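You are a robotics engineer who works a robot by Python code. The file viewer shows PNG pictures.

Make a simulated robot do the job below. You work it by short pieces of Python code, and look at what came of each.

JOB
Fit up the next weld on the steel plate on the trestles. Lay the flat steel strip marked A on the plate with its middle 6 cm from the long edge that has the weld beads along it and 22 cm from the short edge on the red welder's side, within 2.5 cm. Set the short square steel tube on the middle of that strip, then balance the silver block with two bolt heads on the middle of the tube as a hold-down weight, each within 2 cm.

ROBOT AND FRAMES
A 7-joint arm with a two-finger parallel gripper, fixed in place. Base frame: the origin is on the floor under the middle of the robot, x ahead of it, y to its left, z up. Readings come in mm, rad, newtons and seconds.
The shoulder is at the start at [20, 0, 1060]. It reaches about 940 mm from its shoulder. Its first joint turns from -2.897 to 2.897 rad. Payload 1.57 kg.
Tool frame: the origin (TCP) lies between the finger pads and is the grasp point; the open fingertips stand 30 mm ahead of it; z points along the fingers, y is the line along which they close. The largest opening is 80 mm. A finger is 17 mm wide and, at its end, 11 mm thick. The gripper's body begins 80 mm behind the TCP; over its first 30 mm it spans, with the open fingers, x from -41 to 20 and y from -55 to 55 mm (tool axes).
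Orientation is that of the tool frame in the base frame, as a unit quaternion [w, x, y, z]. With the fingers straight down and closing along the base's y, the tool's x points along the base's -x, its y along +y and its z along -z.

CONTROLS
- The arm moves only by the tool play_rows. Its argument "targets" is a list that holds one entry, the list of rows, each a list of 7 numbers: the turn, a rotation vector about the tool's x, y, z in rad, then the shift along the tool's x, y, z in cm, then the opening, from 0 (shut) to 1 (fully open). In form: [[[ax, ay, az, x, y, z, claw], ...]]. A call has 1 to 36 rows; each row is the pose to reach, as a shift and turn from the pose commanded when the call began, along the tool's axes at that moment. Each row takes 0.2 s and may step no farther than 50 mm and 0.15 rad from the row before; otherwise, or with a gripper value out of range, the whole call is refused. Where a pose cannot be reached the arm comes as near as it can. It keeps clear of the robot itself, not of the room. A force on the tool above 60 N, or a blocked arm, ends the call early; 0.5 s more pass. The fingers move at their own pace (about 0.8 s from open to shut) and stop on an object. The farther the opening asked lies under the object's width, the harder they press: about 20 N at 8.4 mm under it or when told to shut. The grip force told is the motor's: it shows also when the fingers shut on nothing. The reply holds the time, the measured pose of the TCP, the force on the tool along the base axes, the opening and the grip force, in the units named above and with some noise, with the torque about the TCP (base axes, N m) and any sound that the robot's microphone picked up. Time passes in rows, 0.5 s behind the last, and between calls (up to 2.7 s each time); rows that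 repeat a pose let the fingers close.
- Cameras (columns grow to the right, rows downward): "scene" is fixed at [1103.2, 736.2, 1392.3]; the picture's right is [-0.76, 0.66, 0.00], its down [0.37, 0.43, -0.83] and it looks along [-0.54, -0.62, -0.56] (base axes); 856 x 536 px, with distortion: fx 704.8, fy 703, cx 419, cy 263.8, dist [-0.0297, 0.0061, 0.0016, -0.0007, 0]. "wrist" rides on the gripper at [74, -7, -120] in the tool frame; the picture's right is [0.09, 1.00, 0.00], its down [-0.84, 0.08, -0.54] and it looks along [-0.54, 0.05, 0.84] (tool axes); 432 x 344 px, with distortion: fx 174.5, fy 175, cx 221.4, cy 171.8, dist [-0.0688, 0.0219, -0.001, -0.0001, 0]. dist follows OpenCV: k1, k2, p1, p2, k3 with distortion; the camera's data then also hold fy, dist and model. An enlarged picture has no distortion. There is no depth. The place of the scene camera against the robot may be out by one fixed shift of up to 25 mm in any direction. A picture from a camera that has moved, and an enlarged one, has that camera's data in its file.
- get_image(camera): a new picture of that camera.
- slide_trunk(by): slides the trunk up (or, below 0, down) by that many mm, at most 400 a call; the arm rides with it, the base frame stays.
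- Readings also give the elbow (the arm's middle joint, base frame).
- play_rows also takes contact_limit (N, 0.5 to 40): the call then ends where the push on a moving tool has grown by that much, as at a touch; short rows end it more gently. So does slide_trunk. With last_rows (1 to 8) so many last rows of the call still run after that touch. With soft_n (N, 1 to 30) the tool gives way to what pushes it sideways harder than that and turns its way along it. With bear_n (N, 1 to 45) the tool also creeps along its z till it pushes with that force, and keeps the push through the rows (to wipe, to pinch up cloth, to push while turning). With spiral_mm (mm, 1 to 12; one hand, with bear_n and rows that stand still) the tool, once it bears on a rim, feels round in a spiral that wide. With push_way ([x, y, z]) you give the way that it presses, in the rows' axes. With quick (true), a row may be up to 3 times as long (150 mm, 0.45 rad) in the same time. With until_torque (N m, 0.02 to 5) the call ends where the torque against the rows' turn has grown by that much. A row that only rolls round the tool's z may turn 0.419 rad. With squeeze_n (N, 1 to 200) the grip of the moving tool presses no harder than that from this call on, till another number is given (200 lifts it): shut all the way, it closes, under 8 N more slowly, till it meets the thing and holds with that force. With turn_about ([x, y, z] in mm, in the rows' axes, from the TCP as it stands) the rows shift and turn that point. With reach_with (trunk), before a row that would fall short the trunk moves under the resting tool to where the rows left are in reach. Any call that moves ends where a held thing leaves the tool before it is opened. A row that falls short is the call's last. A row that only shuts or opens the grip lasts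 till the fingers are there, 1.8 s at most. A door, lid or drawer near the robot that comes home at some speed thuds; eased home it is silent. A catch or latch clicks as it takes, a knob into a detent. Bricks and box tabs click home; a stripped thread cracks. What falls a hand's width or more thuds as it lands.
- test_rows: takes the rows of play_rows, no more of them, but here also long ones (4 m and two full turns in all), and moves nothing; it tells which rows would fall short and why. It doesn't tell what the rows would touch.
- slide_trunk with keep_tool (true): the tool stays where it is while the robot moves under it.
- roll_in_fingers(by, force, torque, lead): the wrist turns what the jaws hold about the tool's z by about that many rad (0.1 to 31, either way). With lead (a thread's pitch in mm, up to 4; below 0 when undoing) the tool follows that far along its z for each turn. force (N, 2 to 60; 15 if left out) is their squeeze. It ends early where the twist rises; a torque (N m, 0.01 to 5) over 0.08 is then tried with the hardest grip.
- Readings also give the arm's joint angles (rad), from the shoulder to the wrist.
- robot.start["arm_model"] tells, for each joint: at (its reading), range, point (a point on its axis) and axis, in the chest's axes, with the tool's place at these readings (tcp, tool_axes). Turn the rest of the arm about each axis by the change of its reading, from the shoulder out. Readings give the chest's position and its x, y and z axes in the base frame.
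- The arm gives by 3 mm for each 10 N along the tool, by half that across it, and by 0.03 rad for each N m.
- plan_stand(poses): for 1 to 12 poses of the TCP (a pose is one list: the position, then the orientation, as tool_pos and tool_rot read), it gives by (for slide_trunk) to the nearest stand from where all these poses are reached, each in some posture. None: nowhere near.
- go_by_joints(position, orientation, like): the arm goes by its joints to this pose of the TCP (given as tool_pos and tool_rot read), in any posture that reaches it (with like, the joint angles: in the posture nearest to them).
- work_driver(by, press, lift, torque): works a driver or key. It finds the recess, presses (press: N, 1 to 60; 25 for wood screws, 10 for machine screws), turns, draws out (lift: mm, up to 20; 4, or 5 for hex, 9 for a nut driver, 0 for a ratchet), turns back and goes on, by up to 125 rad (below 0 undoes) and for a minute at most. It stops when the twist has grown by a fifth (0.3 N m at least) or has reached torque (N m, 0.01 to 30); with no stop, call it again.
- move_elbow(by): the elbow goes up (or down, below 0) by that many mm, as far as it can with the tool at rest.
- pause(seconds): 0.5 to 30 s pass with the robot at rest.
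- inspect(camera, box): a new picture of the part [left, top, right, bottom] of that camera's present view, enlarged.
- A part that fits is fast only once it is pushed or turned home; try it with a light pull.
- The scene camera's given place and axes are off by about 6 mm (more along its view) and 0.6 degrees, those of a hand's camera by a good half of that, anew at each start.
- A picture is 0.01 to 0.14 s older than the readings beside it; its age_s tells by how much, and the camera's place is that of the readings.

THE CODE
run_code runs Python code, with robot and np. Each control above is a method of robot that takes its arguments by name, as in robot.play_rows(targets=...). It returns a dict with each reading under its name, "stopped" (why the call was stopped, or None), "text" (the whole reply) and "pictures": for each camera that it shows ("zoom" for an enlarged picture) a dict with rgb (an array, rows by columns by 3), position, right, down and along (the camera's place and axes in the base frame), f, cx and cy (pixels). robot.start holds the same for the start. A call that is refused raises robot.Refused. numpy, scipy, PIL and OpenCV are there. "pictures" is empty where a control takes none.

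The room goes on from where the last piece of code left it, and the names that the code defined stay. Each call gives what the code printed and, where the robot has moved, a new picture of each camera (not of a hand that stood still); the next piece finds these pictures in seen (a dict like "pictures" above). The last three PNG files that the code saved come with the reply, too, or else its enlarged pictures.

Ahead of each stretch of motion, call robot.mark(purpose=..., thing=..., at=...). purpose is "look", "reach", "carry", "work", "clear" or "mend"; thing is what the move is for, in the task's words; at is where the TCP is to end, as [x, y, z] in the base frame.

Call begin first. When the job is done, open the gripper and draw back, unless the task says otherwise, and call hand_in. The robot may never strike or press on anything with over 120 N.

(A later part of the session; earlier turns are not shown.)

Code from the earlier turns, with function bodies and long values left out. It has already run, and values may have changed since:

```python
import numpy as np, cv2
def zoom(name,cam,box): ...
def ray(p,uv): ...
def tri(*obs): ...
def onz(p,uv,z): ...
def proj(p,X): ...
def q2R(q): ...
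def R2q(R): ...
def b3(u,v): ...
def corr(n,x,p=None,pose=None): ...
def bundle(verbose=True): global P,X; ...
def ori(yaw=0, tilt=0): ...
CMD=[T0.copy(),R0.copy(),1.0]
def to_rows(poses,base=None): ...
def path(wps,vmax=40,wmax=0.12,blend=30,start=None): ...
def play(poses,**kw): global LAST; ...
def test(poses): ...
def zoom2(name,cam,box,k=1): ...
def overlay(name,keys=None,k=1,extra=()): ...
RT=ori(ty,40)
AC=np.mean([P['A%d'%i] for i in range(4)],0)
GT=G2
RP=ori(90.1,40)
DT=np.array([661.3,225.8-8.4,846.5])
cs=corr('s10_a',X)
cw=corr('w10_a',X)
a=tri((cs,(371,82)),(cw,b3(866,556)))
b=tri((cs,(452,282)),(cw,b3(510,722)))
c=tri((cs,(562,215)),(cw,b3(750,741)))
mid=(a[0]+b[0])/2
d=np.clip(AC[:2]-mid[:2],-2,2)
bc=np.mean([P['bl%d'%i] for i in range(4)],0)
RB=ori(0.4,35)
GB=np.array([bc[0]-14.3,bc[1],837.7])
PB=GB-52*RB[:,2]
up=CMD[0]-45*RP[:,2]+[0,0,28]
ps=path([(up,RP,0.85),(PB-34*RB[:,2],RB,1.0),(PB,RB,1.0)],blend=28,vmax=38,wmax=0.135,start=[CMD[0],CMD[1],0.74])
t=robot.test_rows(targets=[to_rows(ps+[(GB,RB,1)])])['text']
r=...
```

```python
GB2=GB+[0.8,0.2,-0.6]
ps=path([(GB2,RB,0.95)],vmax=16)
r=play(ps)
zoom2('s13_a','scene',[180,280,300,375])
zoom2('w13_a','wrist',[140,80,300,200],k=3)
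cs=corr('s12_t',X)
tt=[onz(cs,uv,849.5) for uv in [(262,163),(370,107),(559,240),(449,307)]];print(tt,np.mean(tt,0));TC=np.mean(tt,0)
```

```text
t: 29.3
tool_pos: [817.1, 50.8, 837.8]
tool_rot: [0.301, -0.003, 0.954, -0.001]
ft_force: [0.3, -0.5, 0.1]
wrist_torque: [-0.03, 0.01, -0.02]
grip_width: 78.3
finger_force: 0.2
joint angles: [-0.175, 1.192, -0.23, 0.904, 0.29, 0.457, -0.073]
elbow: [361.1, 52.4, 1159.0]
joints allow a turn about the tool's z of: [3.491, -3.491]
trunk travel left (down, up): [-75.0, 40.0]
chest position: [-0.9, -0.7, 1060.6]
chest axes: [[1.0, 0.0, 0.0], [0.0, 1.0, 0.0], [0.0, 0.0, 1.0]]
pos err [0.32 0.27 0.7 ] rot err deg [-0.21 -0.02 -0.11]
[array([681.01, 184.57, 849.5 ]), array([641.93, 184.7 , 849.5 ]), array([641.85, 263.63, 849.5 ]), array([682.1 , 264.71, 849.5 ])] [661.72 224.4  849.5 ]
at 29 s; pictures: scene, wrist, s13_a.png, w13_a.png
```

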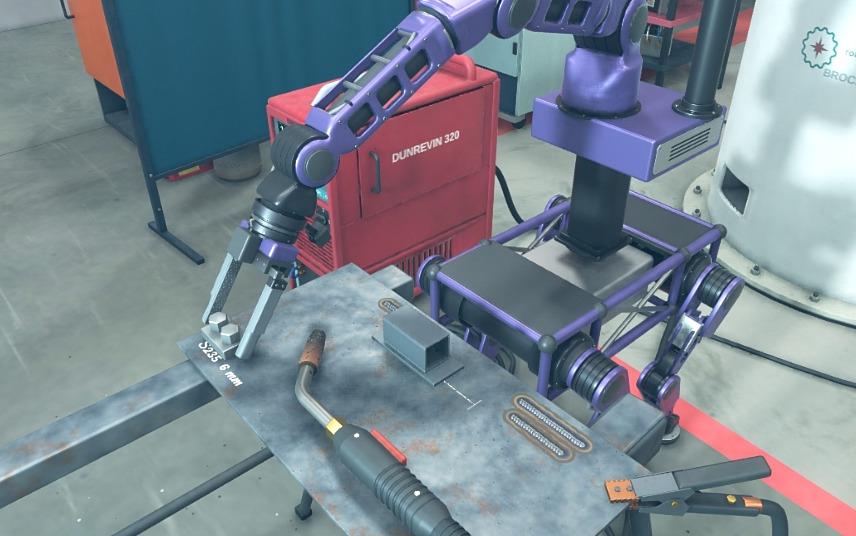

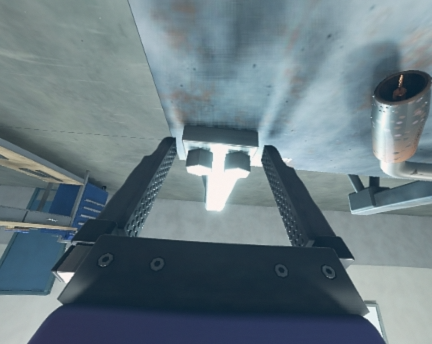

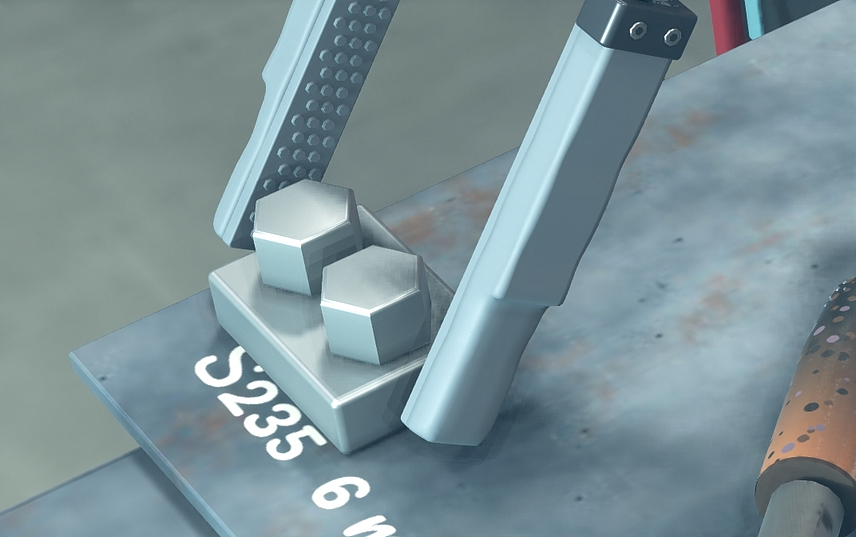

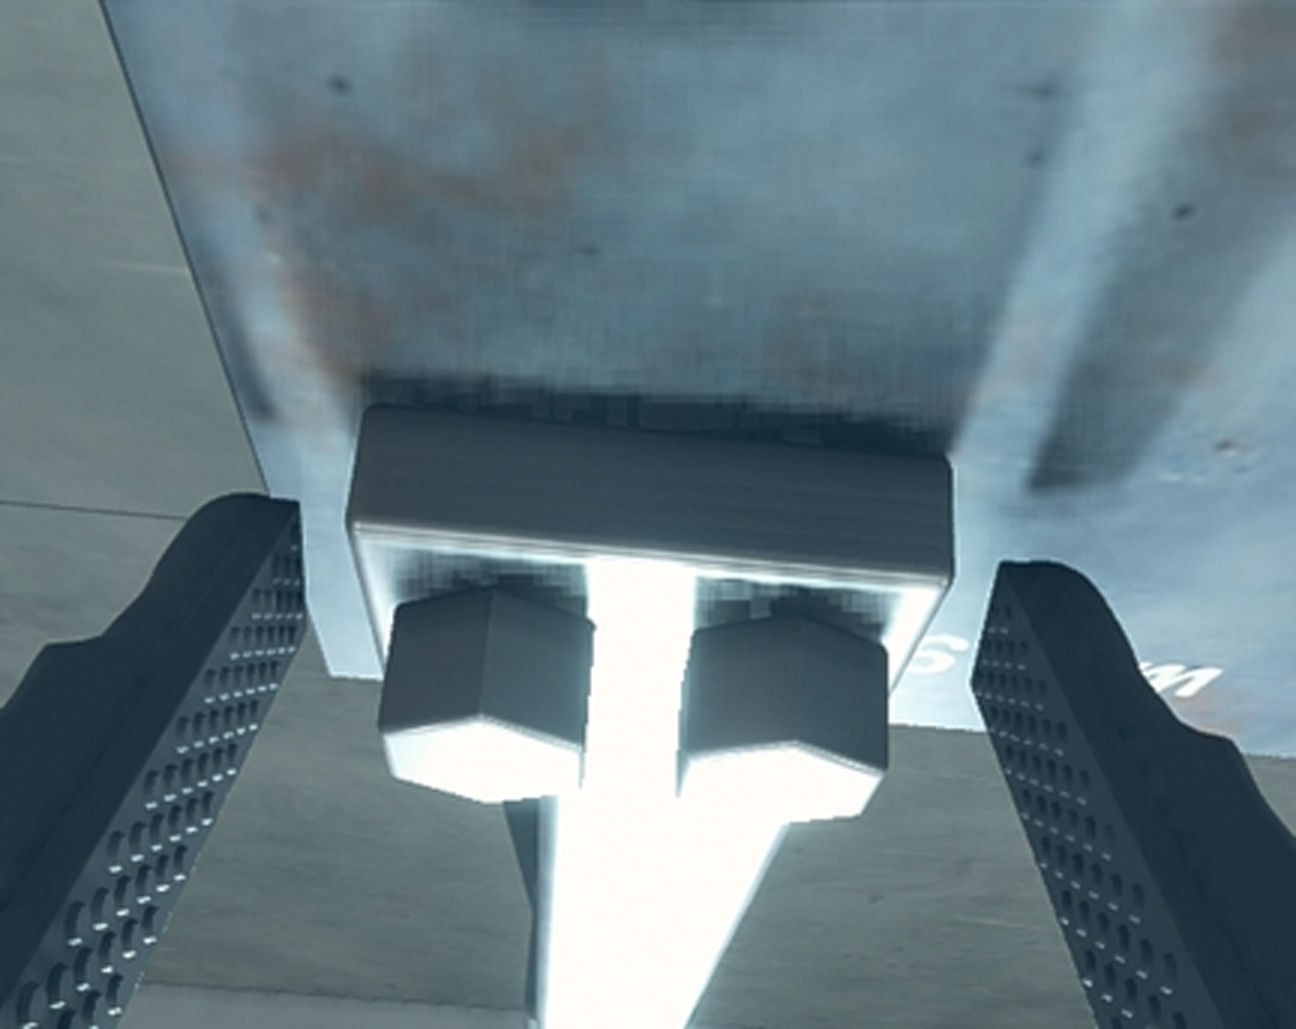

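```python
r=play([(GB2,RB,0.0)])
zoom2('w14_a','wrist',[140,80,300,200],k=3)
assert 55<r['grip_width']<63 and r['finger_force']>15
RB2=ori(0.1,35);DB=np.array([661.6-13.3,225.2+0.2,881.4])
ps=path([(GB2+[-8,2,78],RB,0),(DB+[3,-3,40],RB2,0),(DB+[0,0,11],RB2,0)],blend=26,vmax=28)
t=robot.test_rows(targets=[to_rows(ps)])['text'];print(len(ps),t);print(np.array([p[0] for p in ps]))
assert t.startswith('every row')
robot.mark(purpose='carry',thing='silver block with two bolt heads',at=[float(a) for a in DB])
r=play(ps)
zoom2('s15_a','scene',[350,260,490,390])
zoom2('w15_a','wrist',[140,80,300,200],k=3)
```

```text
t: 30.4
tool_pos: [817.1, 50.6, 837.9]
tool_rot: [0.301, -0.003, 0.954, -0.001]
ft_force: [-0.5, -0.4, 0.4]
mean force: [0.39, 0.0, 0.05]
wrist_torque: [0.05, 0.03, 0.03]
grip_width: 61.8
finger_force: 20.4
joint angles: [-0.175, 1.192, -0.23, 0.904, 0.29, 0.457, -0.073]
elbow: [361.1, 52.4, 1159.0]
joints allow a turn about the tool's z of: [3.491, -3.491]
trunk travel left (down, up): [-75.0, 40.0]
chest position: [-0.9, -0.7, 1060.6]
chest axes: [[1.0, 0.0, 0.0], [0.0, 1.0, 0.0], [0.0, 0.0, 1.0]]
pos err [0.32 0.07 0.8 ] rot err deg [-0.21 -0.02 -0.11]
15 every row is in reach
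[[816.3   50.65 841.75]
 [814.54  51.09 858.92]
 [811.9   51.75 884.67]
 [806.14  56.11 906.6 ]
 [792.69  69.89 915.63]
 [774.35  89.67 916.48]
 [755.94 109.53 917.21]
 [737.53 129.39 917.95]
 [719.12 149.25 918.69]
 [700.71 169.1  919.42]
 [682.3  188.96 920.16]
 [664.29 208.38 920.19]
 [652.08 221.48 911.4 ]
 [648.78 224.92 897.02]
 [648.3  225.4  892.4 ]]
t: 33.9
tool_pos: [649.1, 224.7, 892.4]
tool_rot: [0.3, -0.003, 0.954, -0.001]
ft_force: [0.0, 1.0, -3.5]
wrist_torque: [0.02, 0.03, 0.01]
grip_width: 61.8
finger_force: 20.1
joint angles: [-0.749, 0.813, -0.473, 1.592, 0.232, 0.246, 0.29]
elbow: [240.9, 179.7, 1286.5]
joints allow a turn about the tool's z of: [3.491, -4.363]
trunk travel left (down, up): [-75.0, 40.0]
chest position: [-0.7, -0.6, 1060.6]
chest axes: [[1.0, 0.0, -0.0002], [0.0, 1.0, -0.0001], [0.0002, 0.0001, 1.0]]
pos err [ 0.8 -0.7 -0. ] rot err deg [-0.21  0.09  0.19]
at 34 s; pictures: scene, wrist, w14_a.png, s15_a.png, w15_a.png
```

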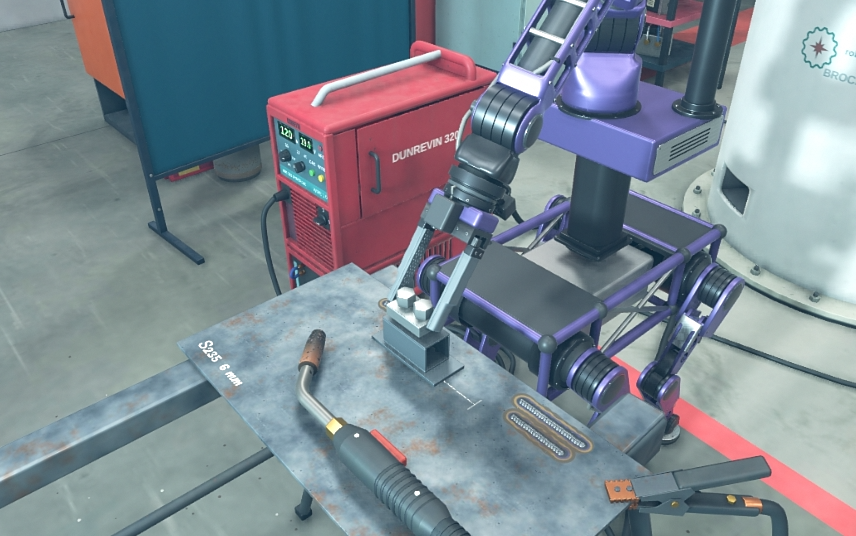

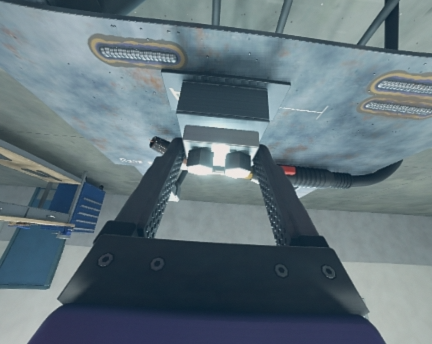

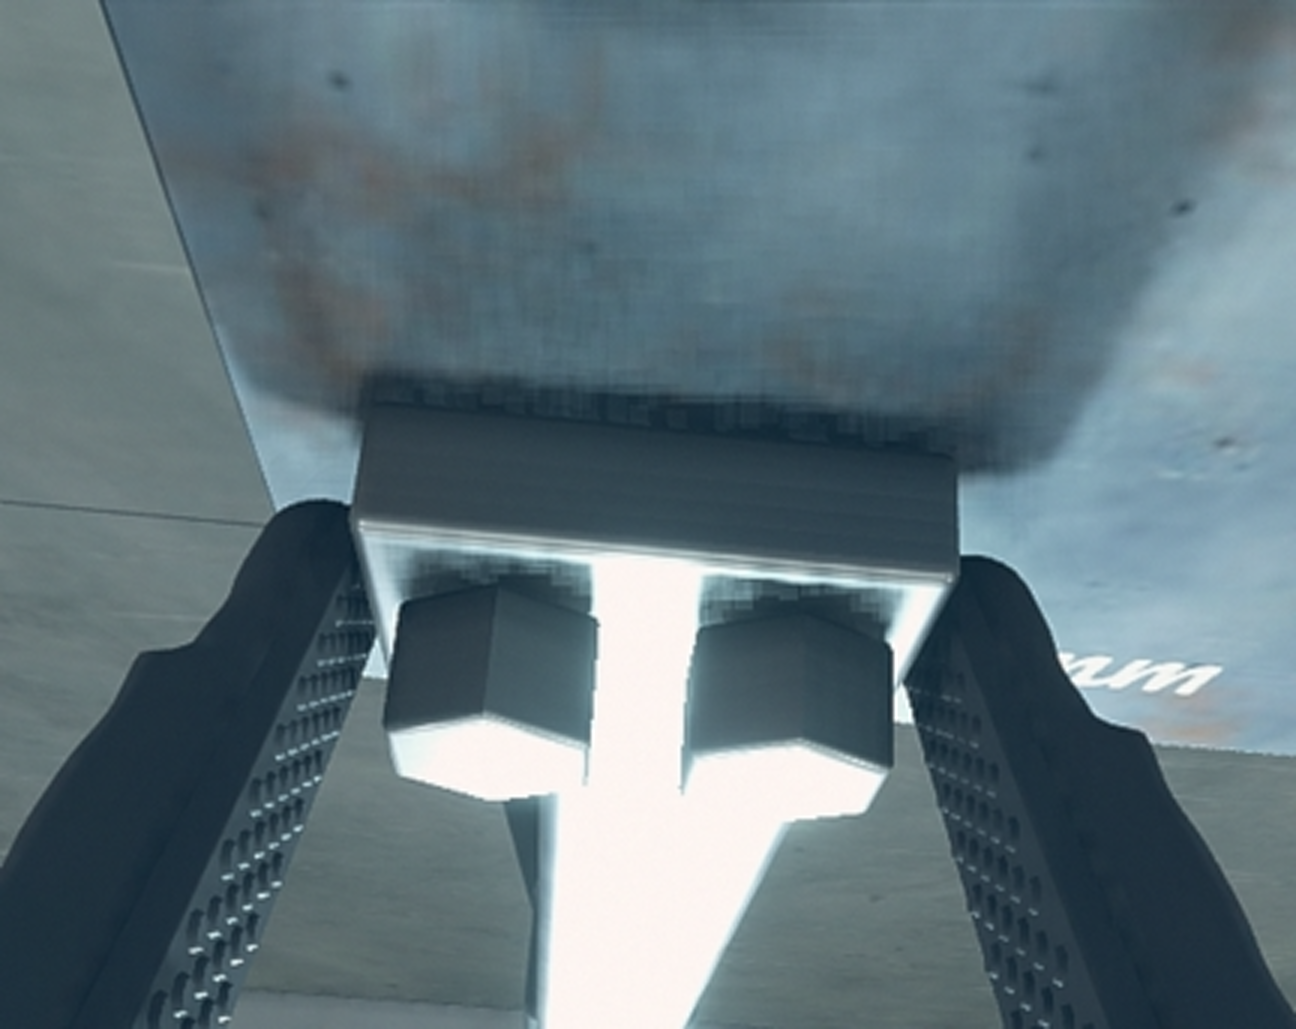

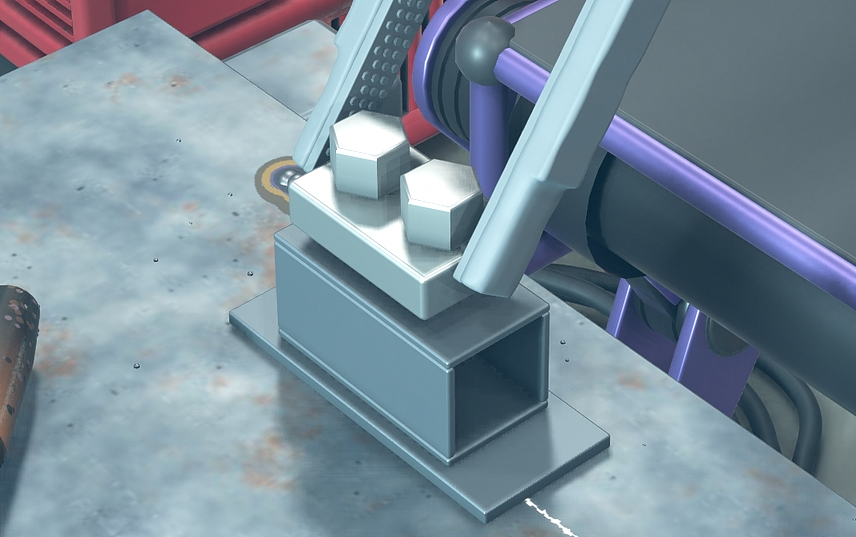

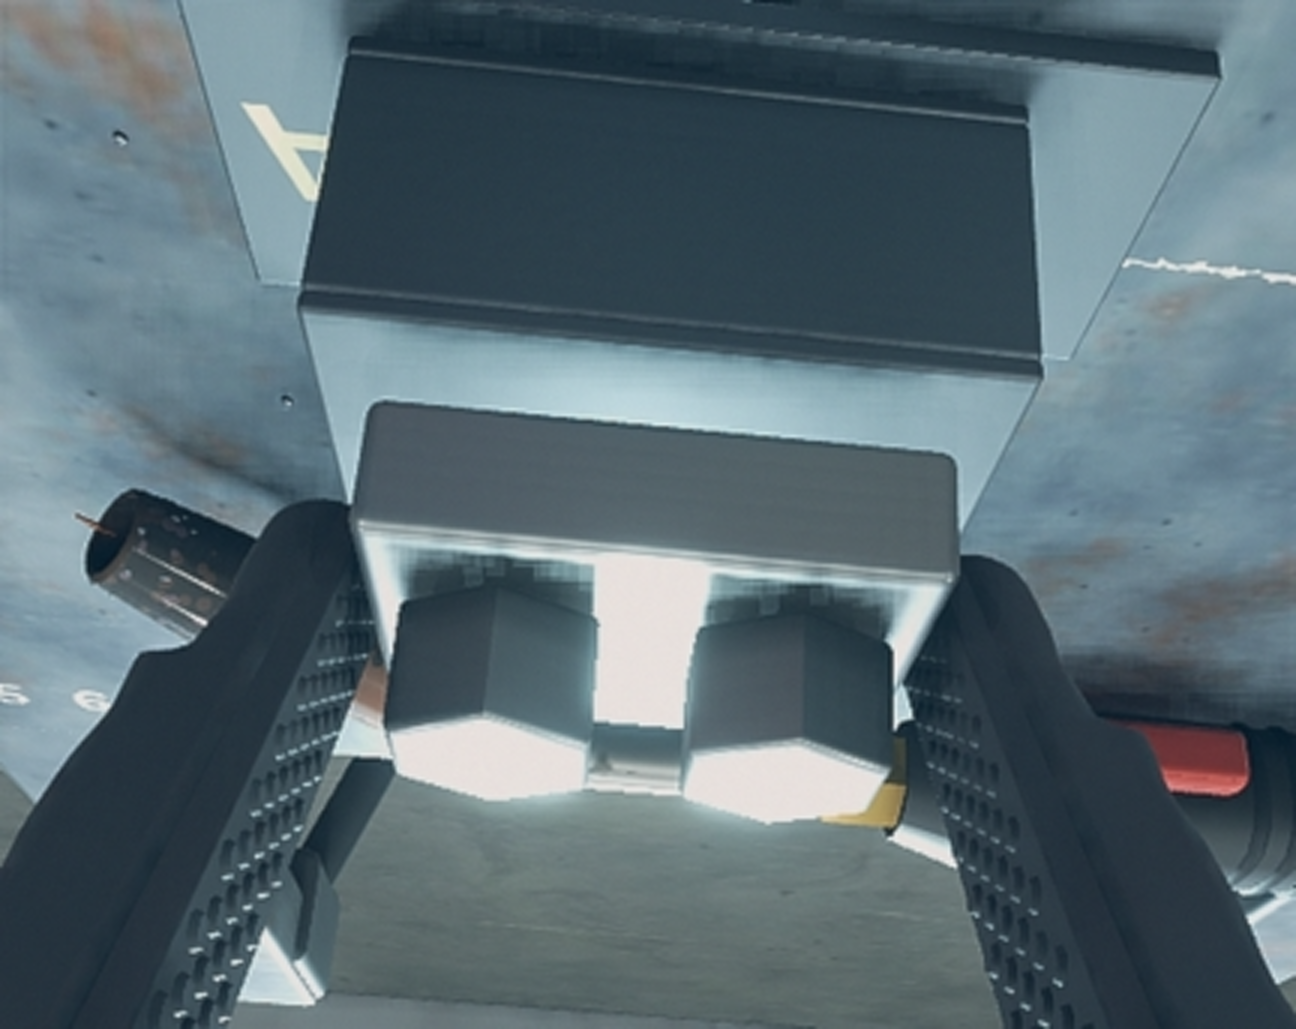

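```python
cs=corr('s15_a',X);cw=corr('w15_a',X)
a=tri((cs,(370,133)),(cw,b3(490,758)));b=tri((cs,(441,184)),(cw,b3(787,781)));print(a,b)
mid=(a[0]+b[0])/2
t1=tri((cs,(549,305)),(cw,b3(1043,377)));t0=onz(cw,b3(298,307),t1[0][2]);print(t0,t1)
tm=(t0+t1[0])/2+[19.8,0,0];print('block',mid,'tube',tm,TC,'gap',mid[2]-31.5-tm[2])
d=np.clip(tm[:2]-mid[:2],-2,2);print(d)
DB[:2]+=d
ps=[(np.array([*(CMD[0][:2]+d*min(1,(i+1)/2)),z]),RB2,0) for i,z in enumerate([890,887.3,885,883.4,882.2,881,879.8,878.6,877.4,876.2])]
r=play(ps,contact_limit=4)
zoom2('w16_a','wrist',[140,80,300,200],k=3)
zoom2('s16_a','scene',[350,260,490,390])
```

```text
(array([663.61, 209.59, 892.15]), [0.1, 0.1]) (array([664.17, 242.01, 892.  ]), [0.2, 0.2])
[643.45 185.76 850.96] (array([643.24, 265.57, 850.96]), [0.3, 0.3])
block [663.89 225.8  892.07] tube [663.15 225.67 850.96] [661.72 224.4  849.5 ] gap 9.608731714815349
[-0.74 -0.13]
t: 36.0
tool_pos: [647.6, 225.9, 882.9]
tool_rot: [0.301, -0.004, 0.954, 0.0]
ft_force: [-0.3, 0.1, -2.3]
wrist_torque: [0.03, 0.04, -0.01]
grip_width: 61.8
finger_force: 20.4
joint angles: [-0.749, 0.827, -0.468, 1.597, 0.236, 0.229, 0.295]
elbow: [239.6, 182.0, 1279.5]
joints allow a turn about the tool's z of: [3.491, -4.363]
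trunk travel left (down, up): [-75.0, 40.0]
chest position: [-0.8, -0.7, 1060.6]
chest axes: [[1.0, 0.0, -0.0002], [0.0, 1.0, -0.0001], [0.0002, 0.0001, 1.0]]
stopped in row 8: the force on the tool changed by as much as was asked; the commanded pose now lies on the row's line, as far along as the tool got
pos err [0.04 0.63 6.7 ] rot err deg [-0.14 -0.02  0.34]
at 36 s; pictures: scene, wrist, w16_a.png, s16_a.png
```

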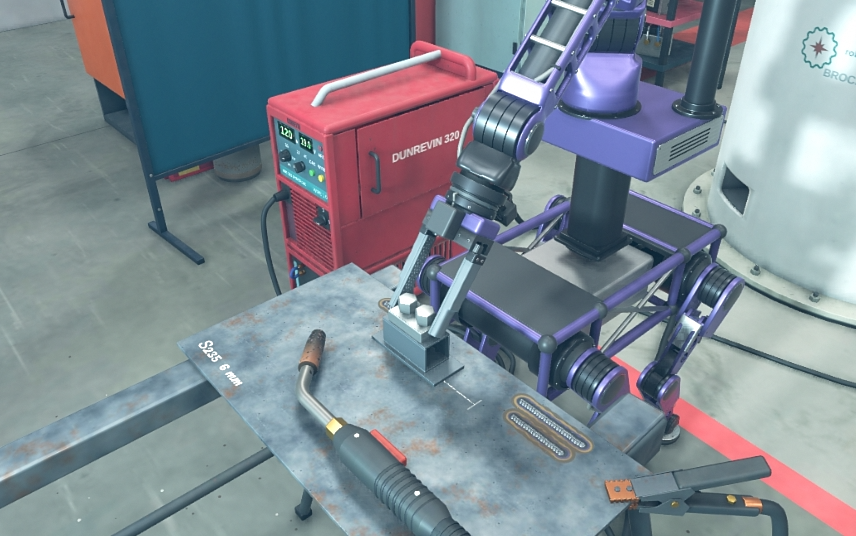

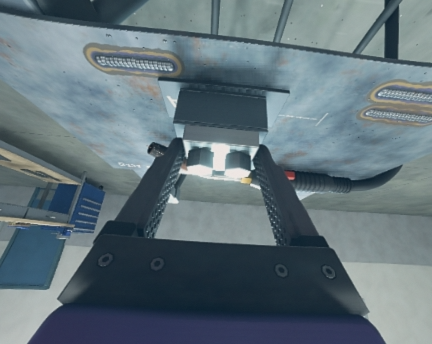

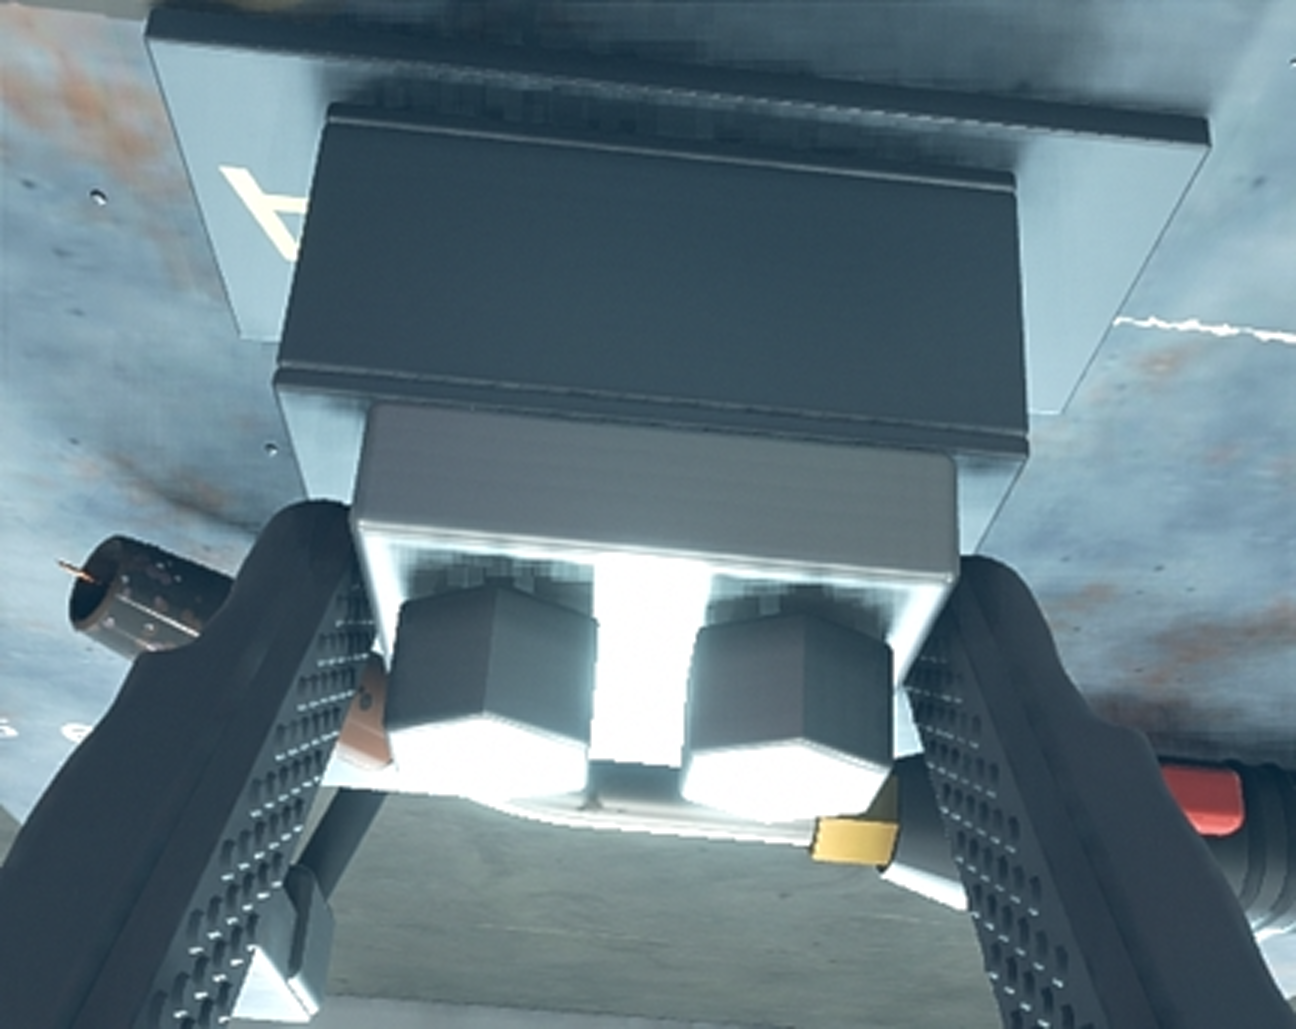

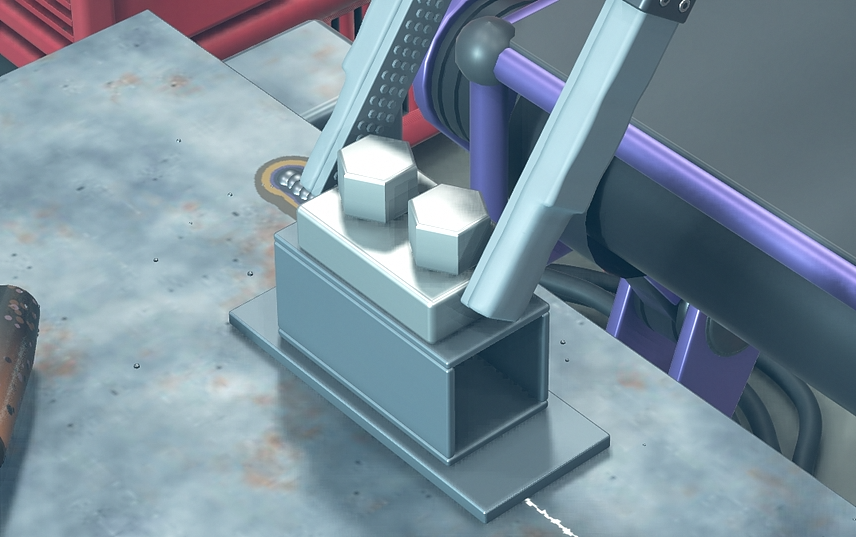

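```python
CMD[:]=[np.array([DB[0],DB[1],882.8]),RB2,0]
E=CMD[0]-110*RB2[:,2]+[0,0,35]
robot.mark(purpose='clear',thing='silver block with two bolt heads',at=[float(a) for a in E])
ps=path([(E,RB2,1.0)],vmax=34,start=[CMD[0],CMD[1],1.0])
test(ps)
r=play([(CMD[0].copy(),RB2,1.0)])
assert r['grip_width']>74
r=play(ps)
zoom2('w17_a','wrist',[140,40,310,190],k=3)
zoom2('s17_all','scene',[150,230,700,536])
zoom2('s17_a','scene',[350,270,490,395])
```

```text
every row is in reach
t: 36.5
tool_pos: [647.8, 225.9, 883.2]
tool_rot: [0.301, -0.004, 0.954, 0.0]
ft_force: [-0.3, -0.7, -1.1]
mean force: [-0.19, -0.02, -0.9]
wrist_torque: [0.03, -0.03, 0.0]
grip_width: 79.7
finger_force: 0.2
joint angles: [-0.749, 0.827, -0.468, 1.595, 0.236, 0.229, 0.295]
elbow: [239.6, 182.0, 1279.5]
joints allow a turn about the tool's z of: [3.491, -4.363]
trunk travel left (down, up): [-75.0, 40.0]
chest position: [-0.9, -0.7, 1060.6]
chest axes: [[1.0, 0.0, 0.0], [0.0, 1.0, 0.0], [0.0, 0.0, 1.0]]
pos err [0.24 0.63 0.4 ] rot err deg [-0.14 -0.02  0.34]
t: 38.3
tool_pos: [583.3, 225.5, 1008.3]
tool_rot: [0.301, -0.004, 0.954, 0.0]
ft_force: [-0.5, 0.2, 0.1]
wrist_torque: [-0.02, 0.03, 0.0]
grip_width: 79.7
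finger_force: 0.0
joint angles: [-0.99, 0.524, -0.668, 1.765, 0.127, 0.393, 0.368]
elbow: [148.8, 160.3, 1360.4]
joints allow a turn about the tool's z of: [3.316, -4.189]
trunk travel left (down, up): [-75.0, 40.0]
chest position: [-1.0, -0.7, 1060.6]
chest axes: [[1.0, 0.0, 0.0001], [0.0, 1.0, 0.0], [-0.0001, 0.0, 1.0]]
pos err [-1.17  0.34  0.39] rot err deg [-0.14 -0.02  0.34]
at 38 s; pictures: scene, wrist, w17_a.png, s17_all.png, s17_a.png
```

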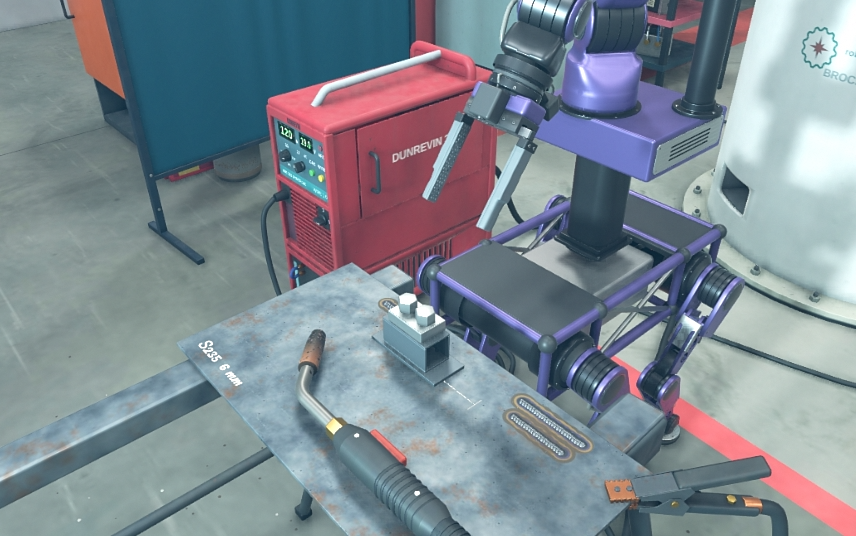

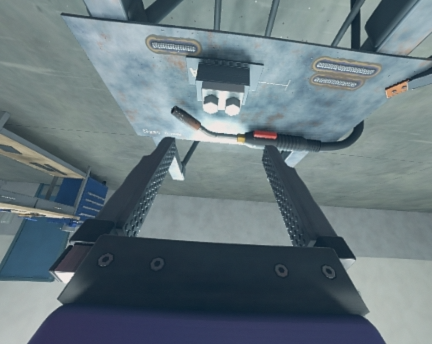

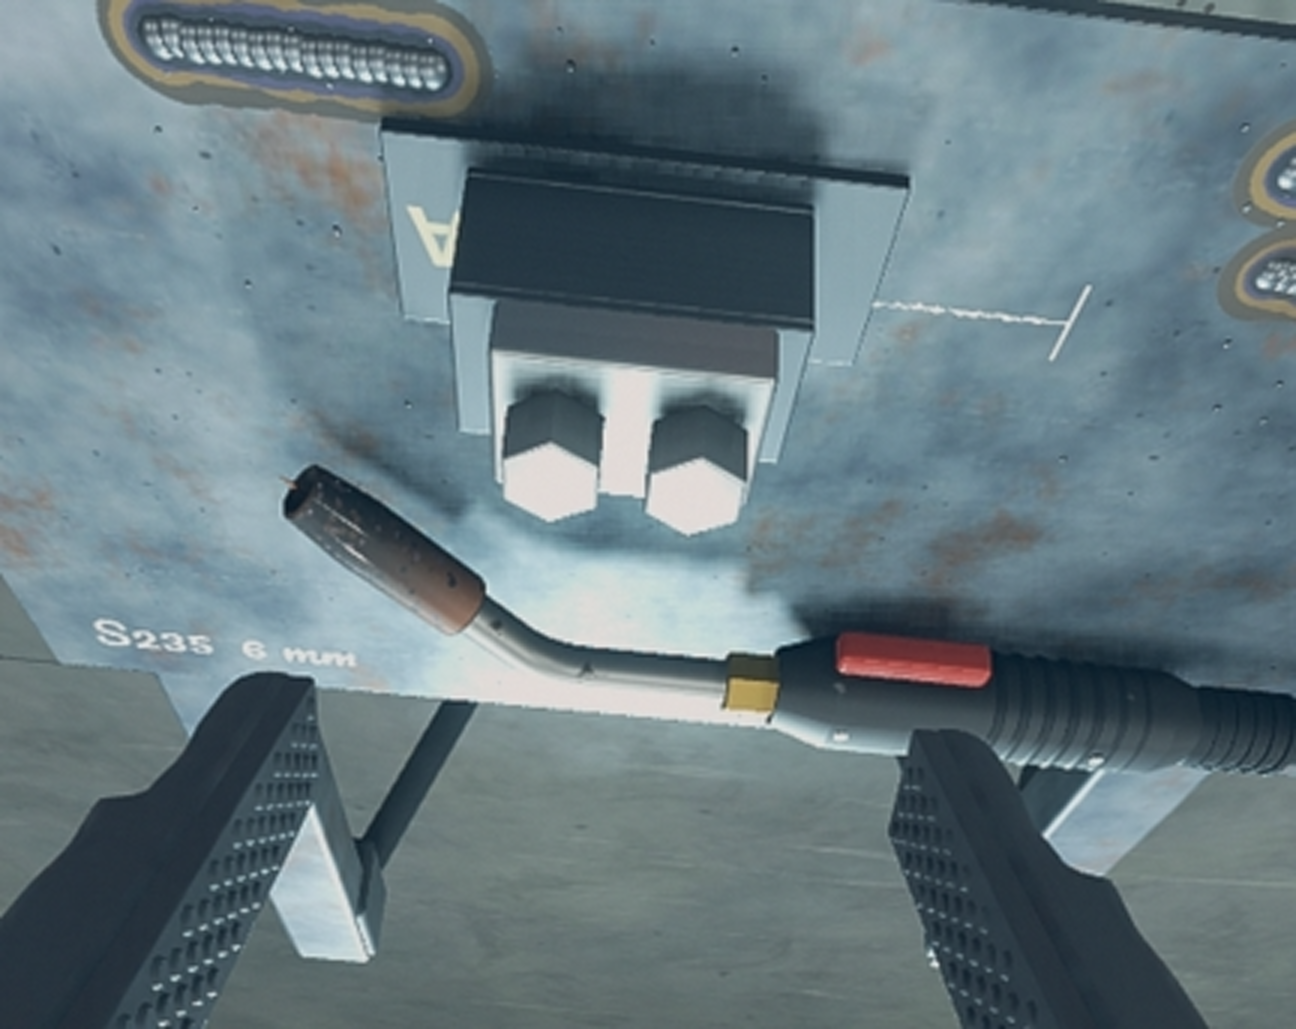

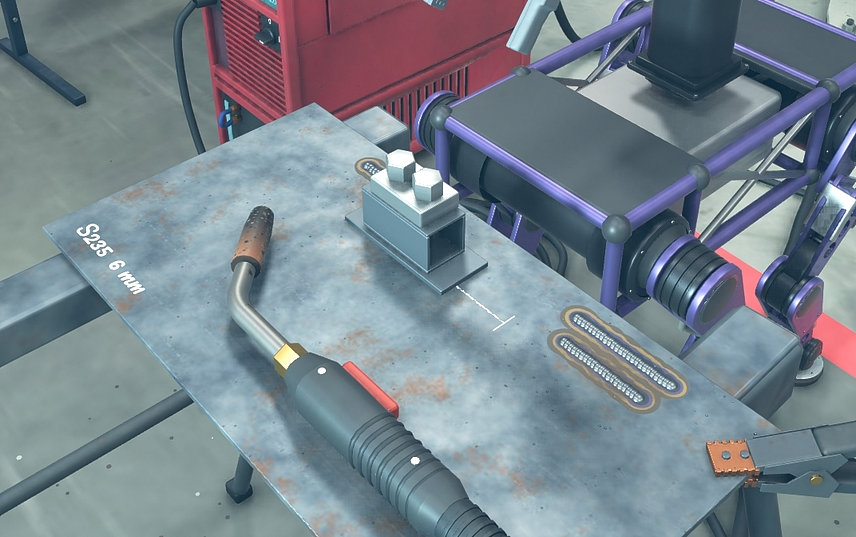

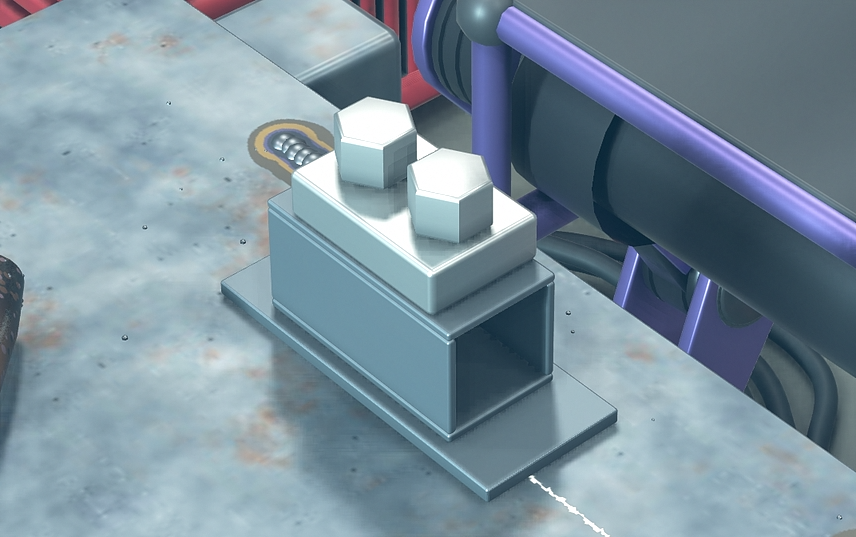

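```python
cs=corr('s17_a',X);cw=corr('w17_a',X);ca=corr('s17_all',X)
T_=lambda s,w:tri((cs,s),(cw,b3(*w)))[0]
sm=(T_((221,281),(403,318))+T_((617,409),(909,188)))/2
tm=(T_((268,200),(459,431))+T_((554,274),(813,331)))/2
bm=(T_((376,122),(551,481))+T_((449,174),(694,496)))/2
c0=onz(ca,(314,103),805.6);c1=onz(ca,(42,227),805.6);e=onz(ca,(775,428),805.6)
dist=lambda a,b,p:abs(np.cross(np.r_[(b-a)[:2],0],np.r_[(p-a)[:2],0])[2])/np.linalg.norm((b-a)[:2])
print('strip',sm,'from long edge %.1f, from short edge %.1f'%(dist(c0,e,sm),dist(c0,c1,sm)))
print('tube',tm,'off strip',(tm-sm)[:2]);print('block',bm,'off tube',(bm-tm)[:2])
```

```text
strip [661.12 226.1  810.1 ] from long edge 59.0, from short edge 219.1
tube [662.03 225.45 850.04] off strip [ 0.9  -0.65]
block [661.07 226.51 881.58] off tube [-0.96  1.06]
at 38 s; pictures: none, as the robot has not moved
```

Request:
hand_in()

```text
Handed in.
```

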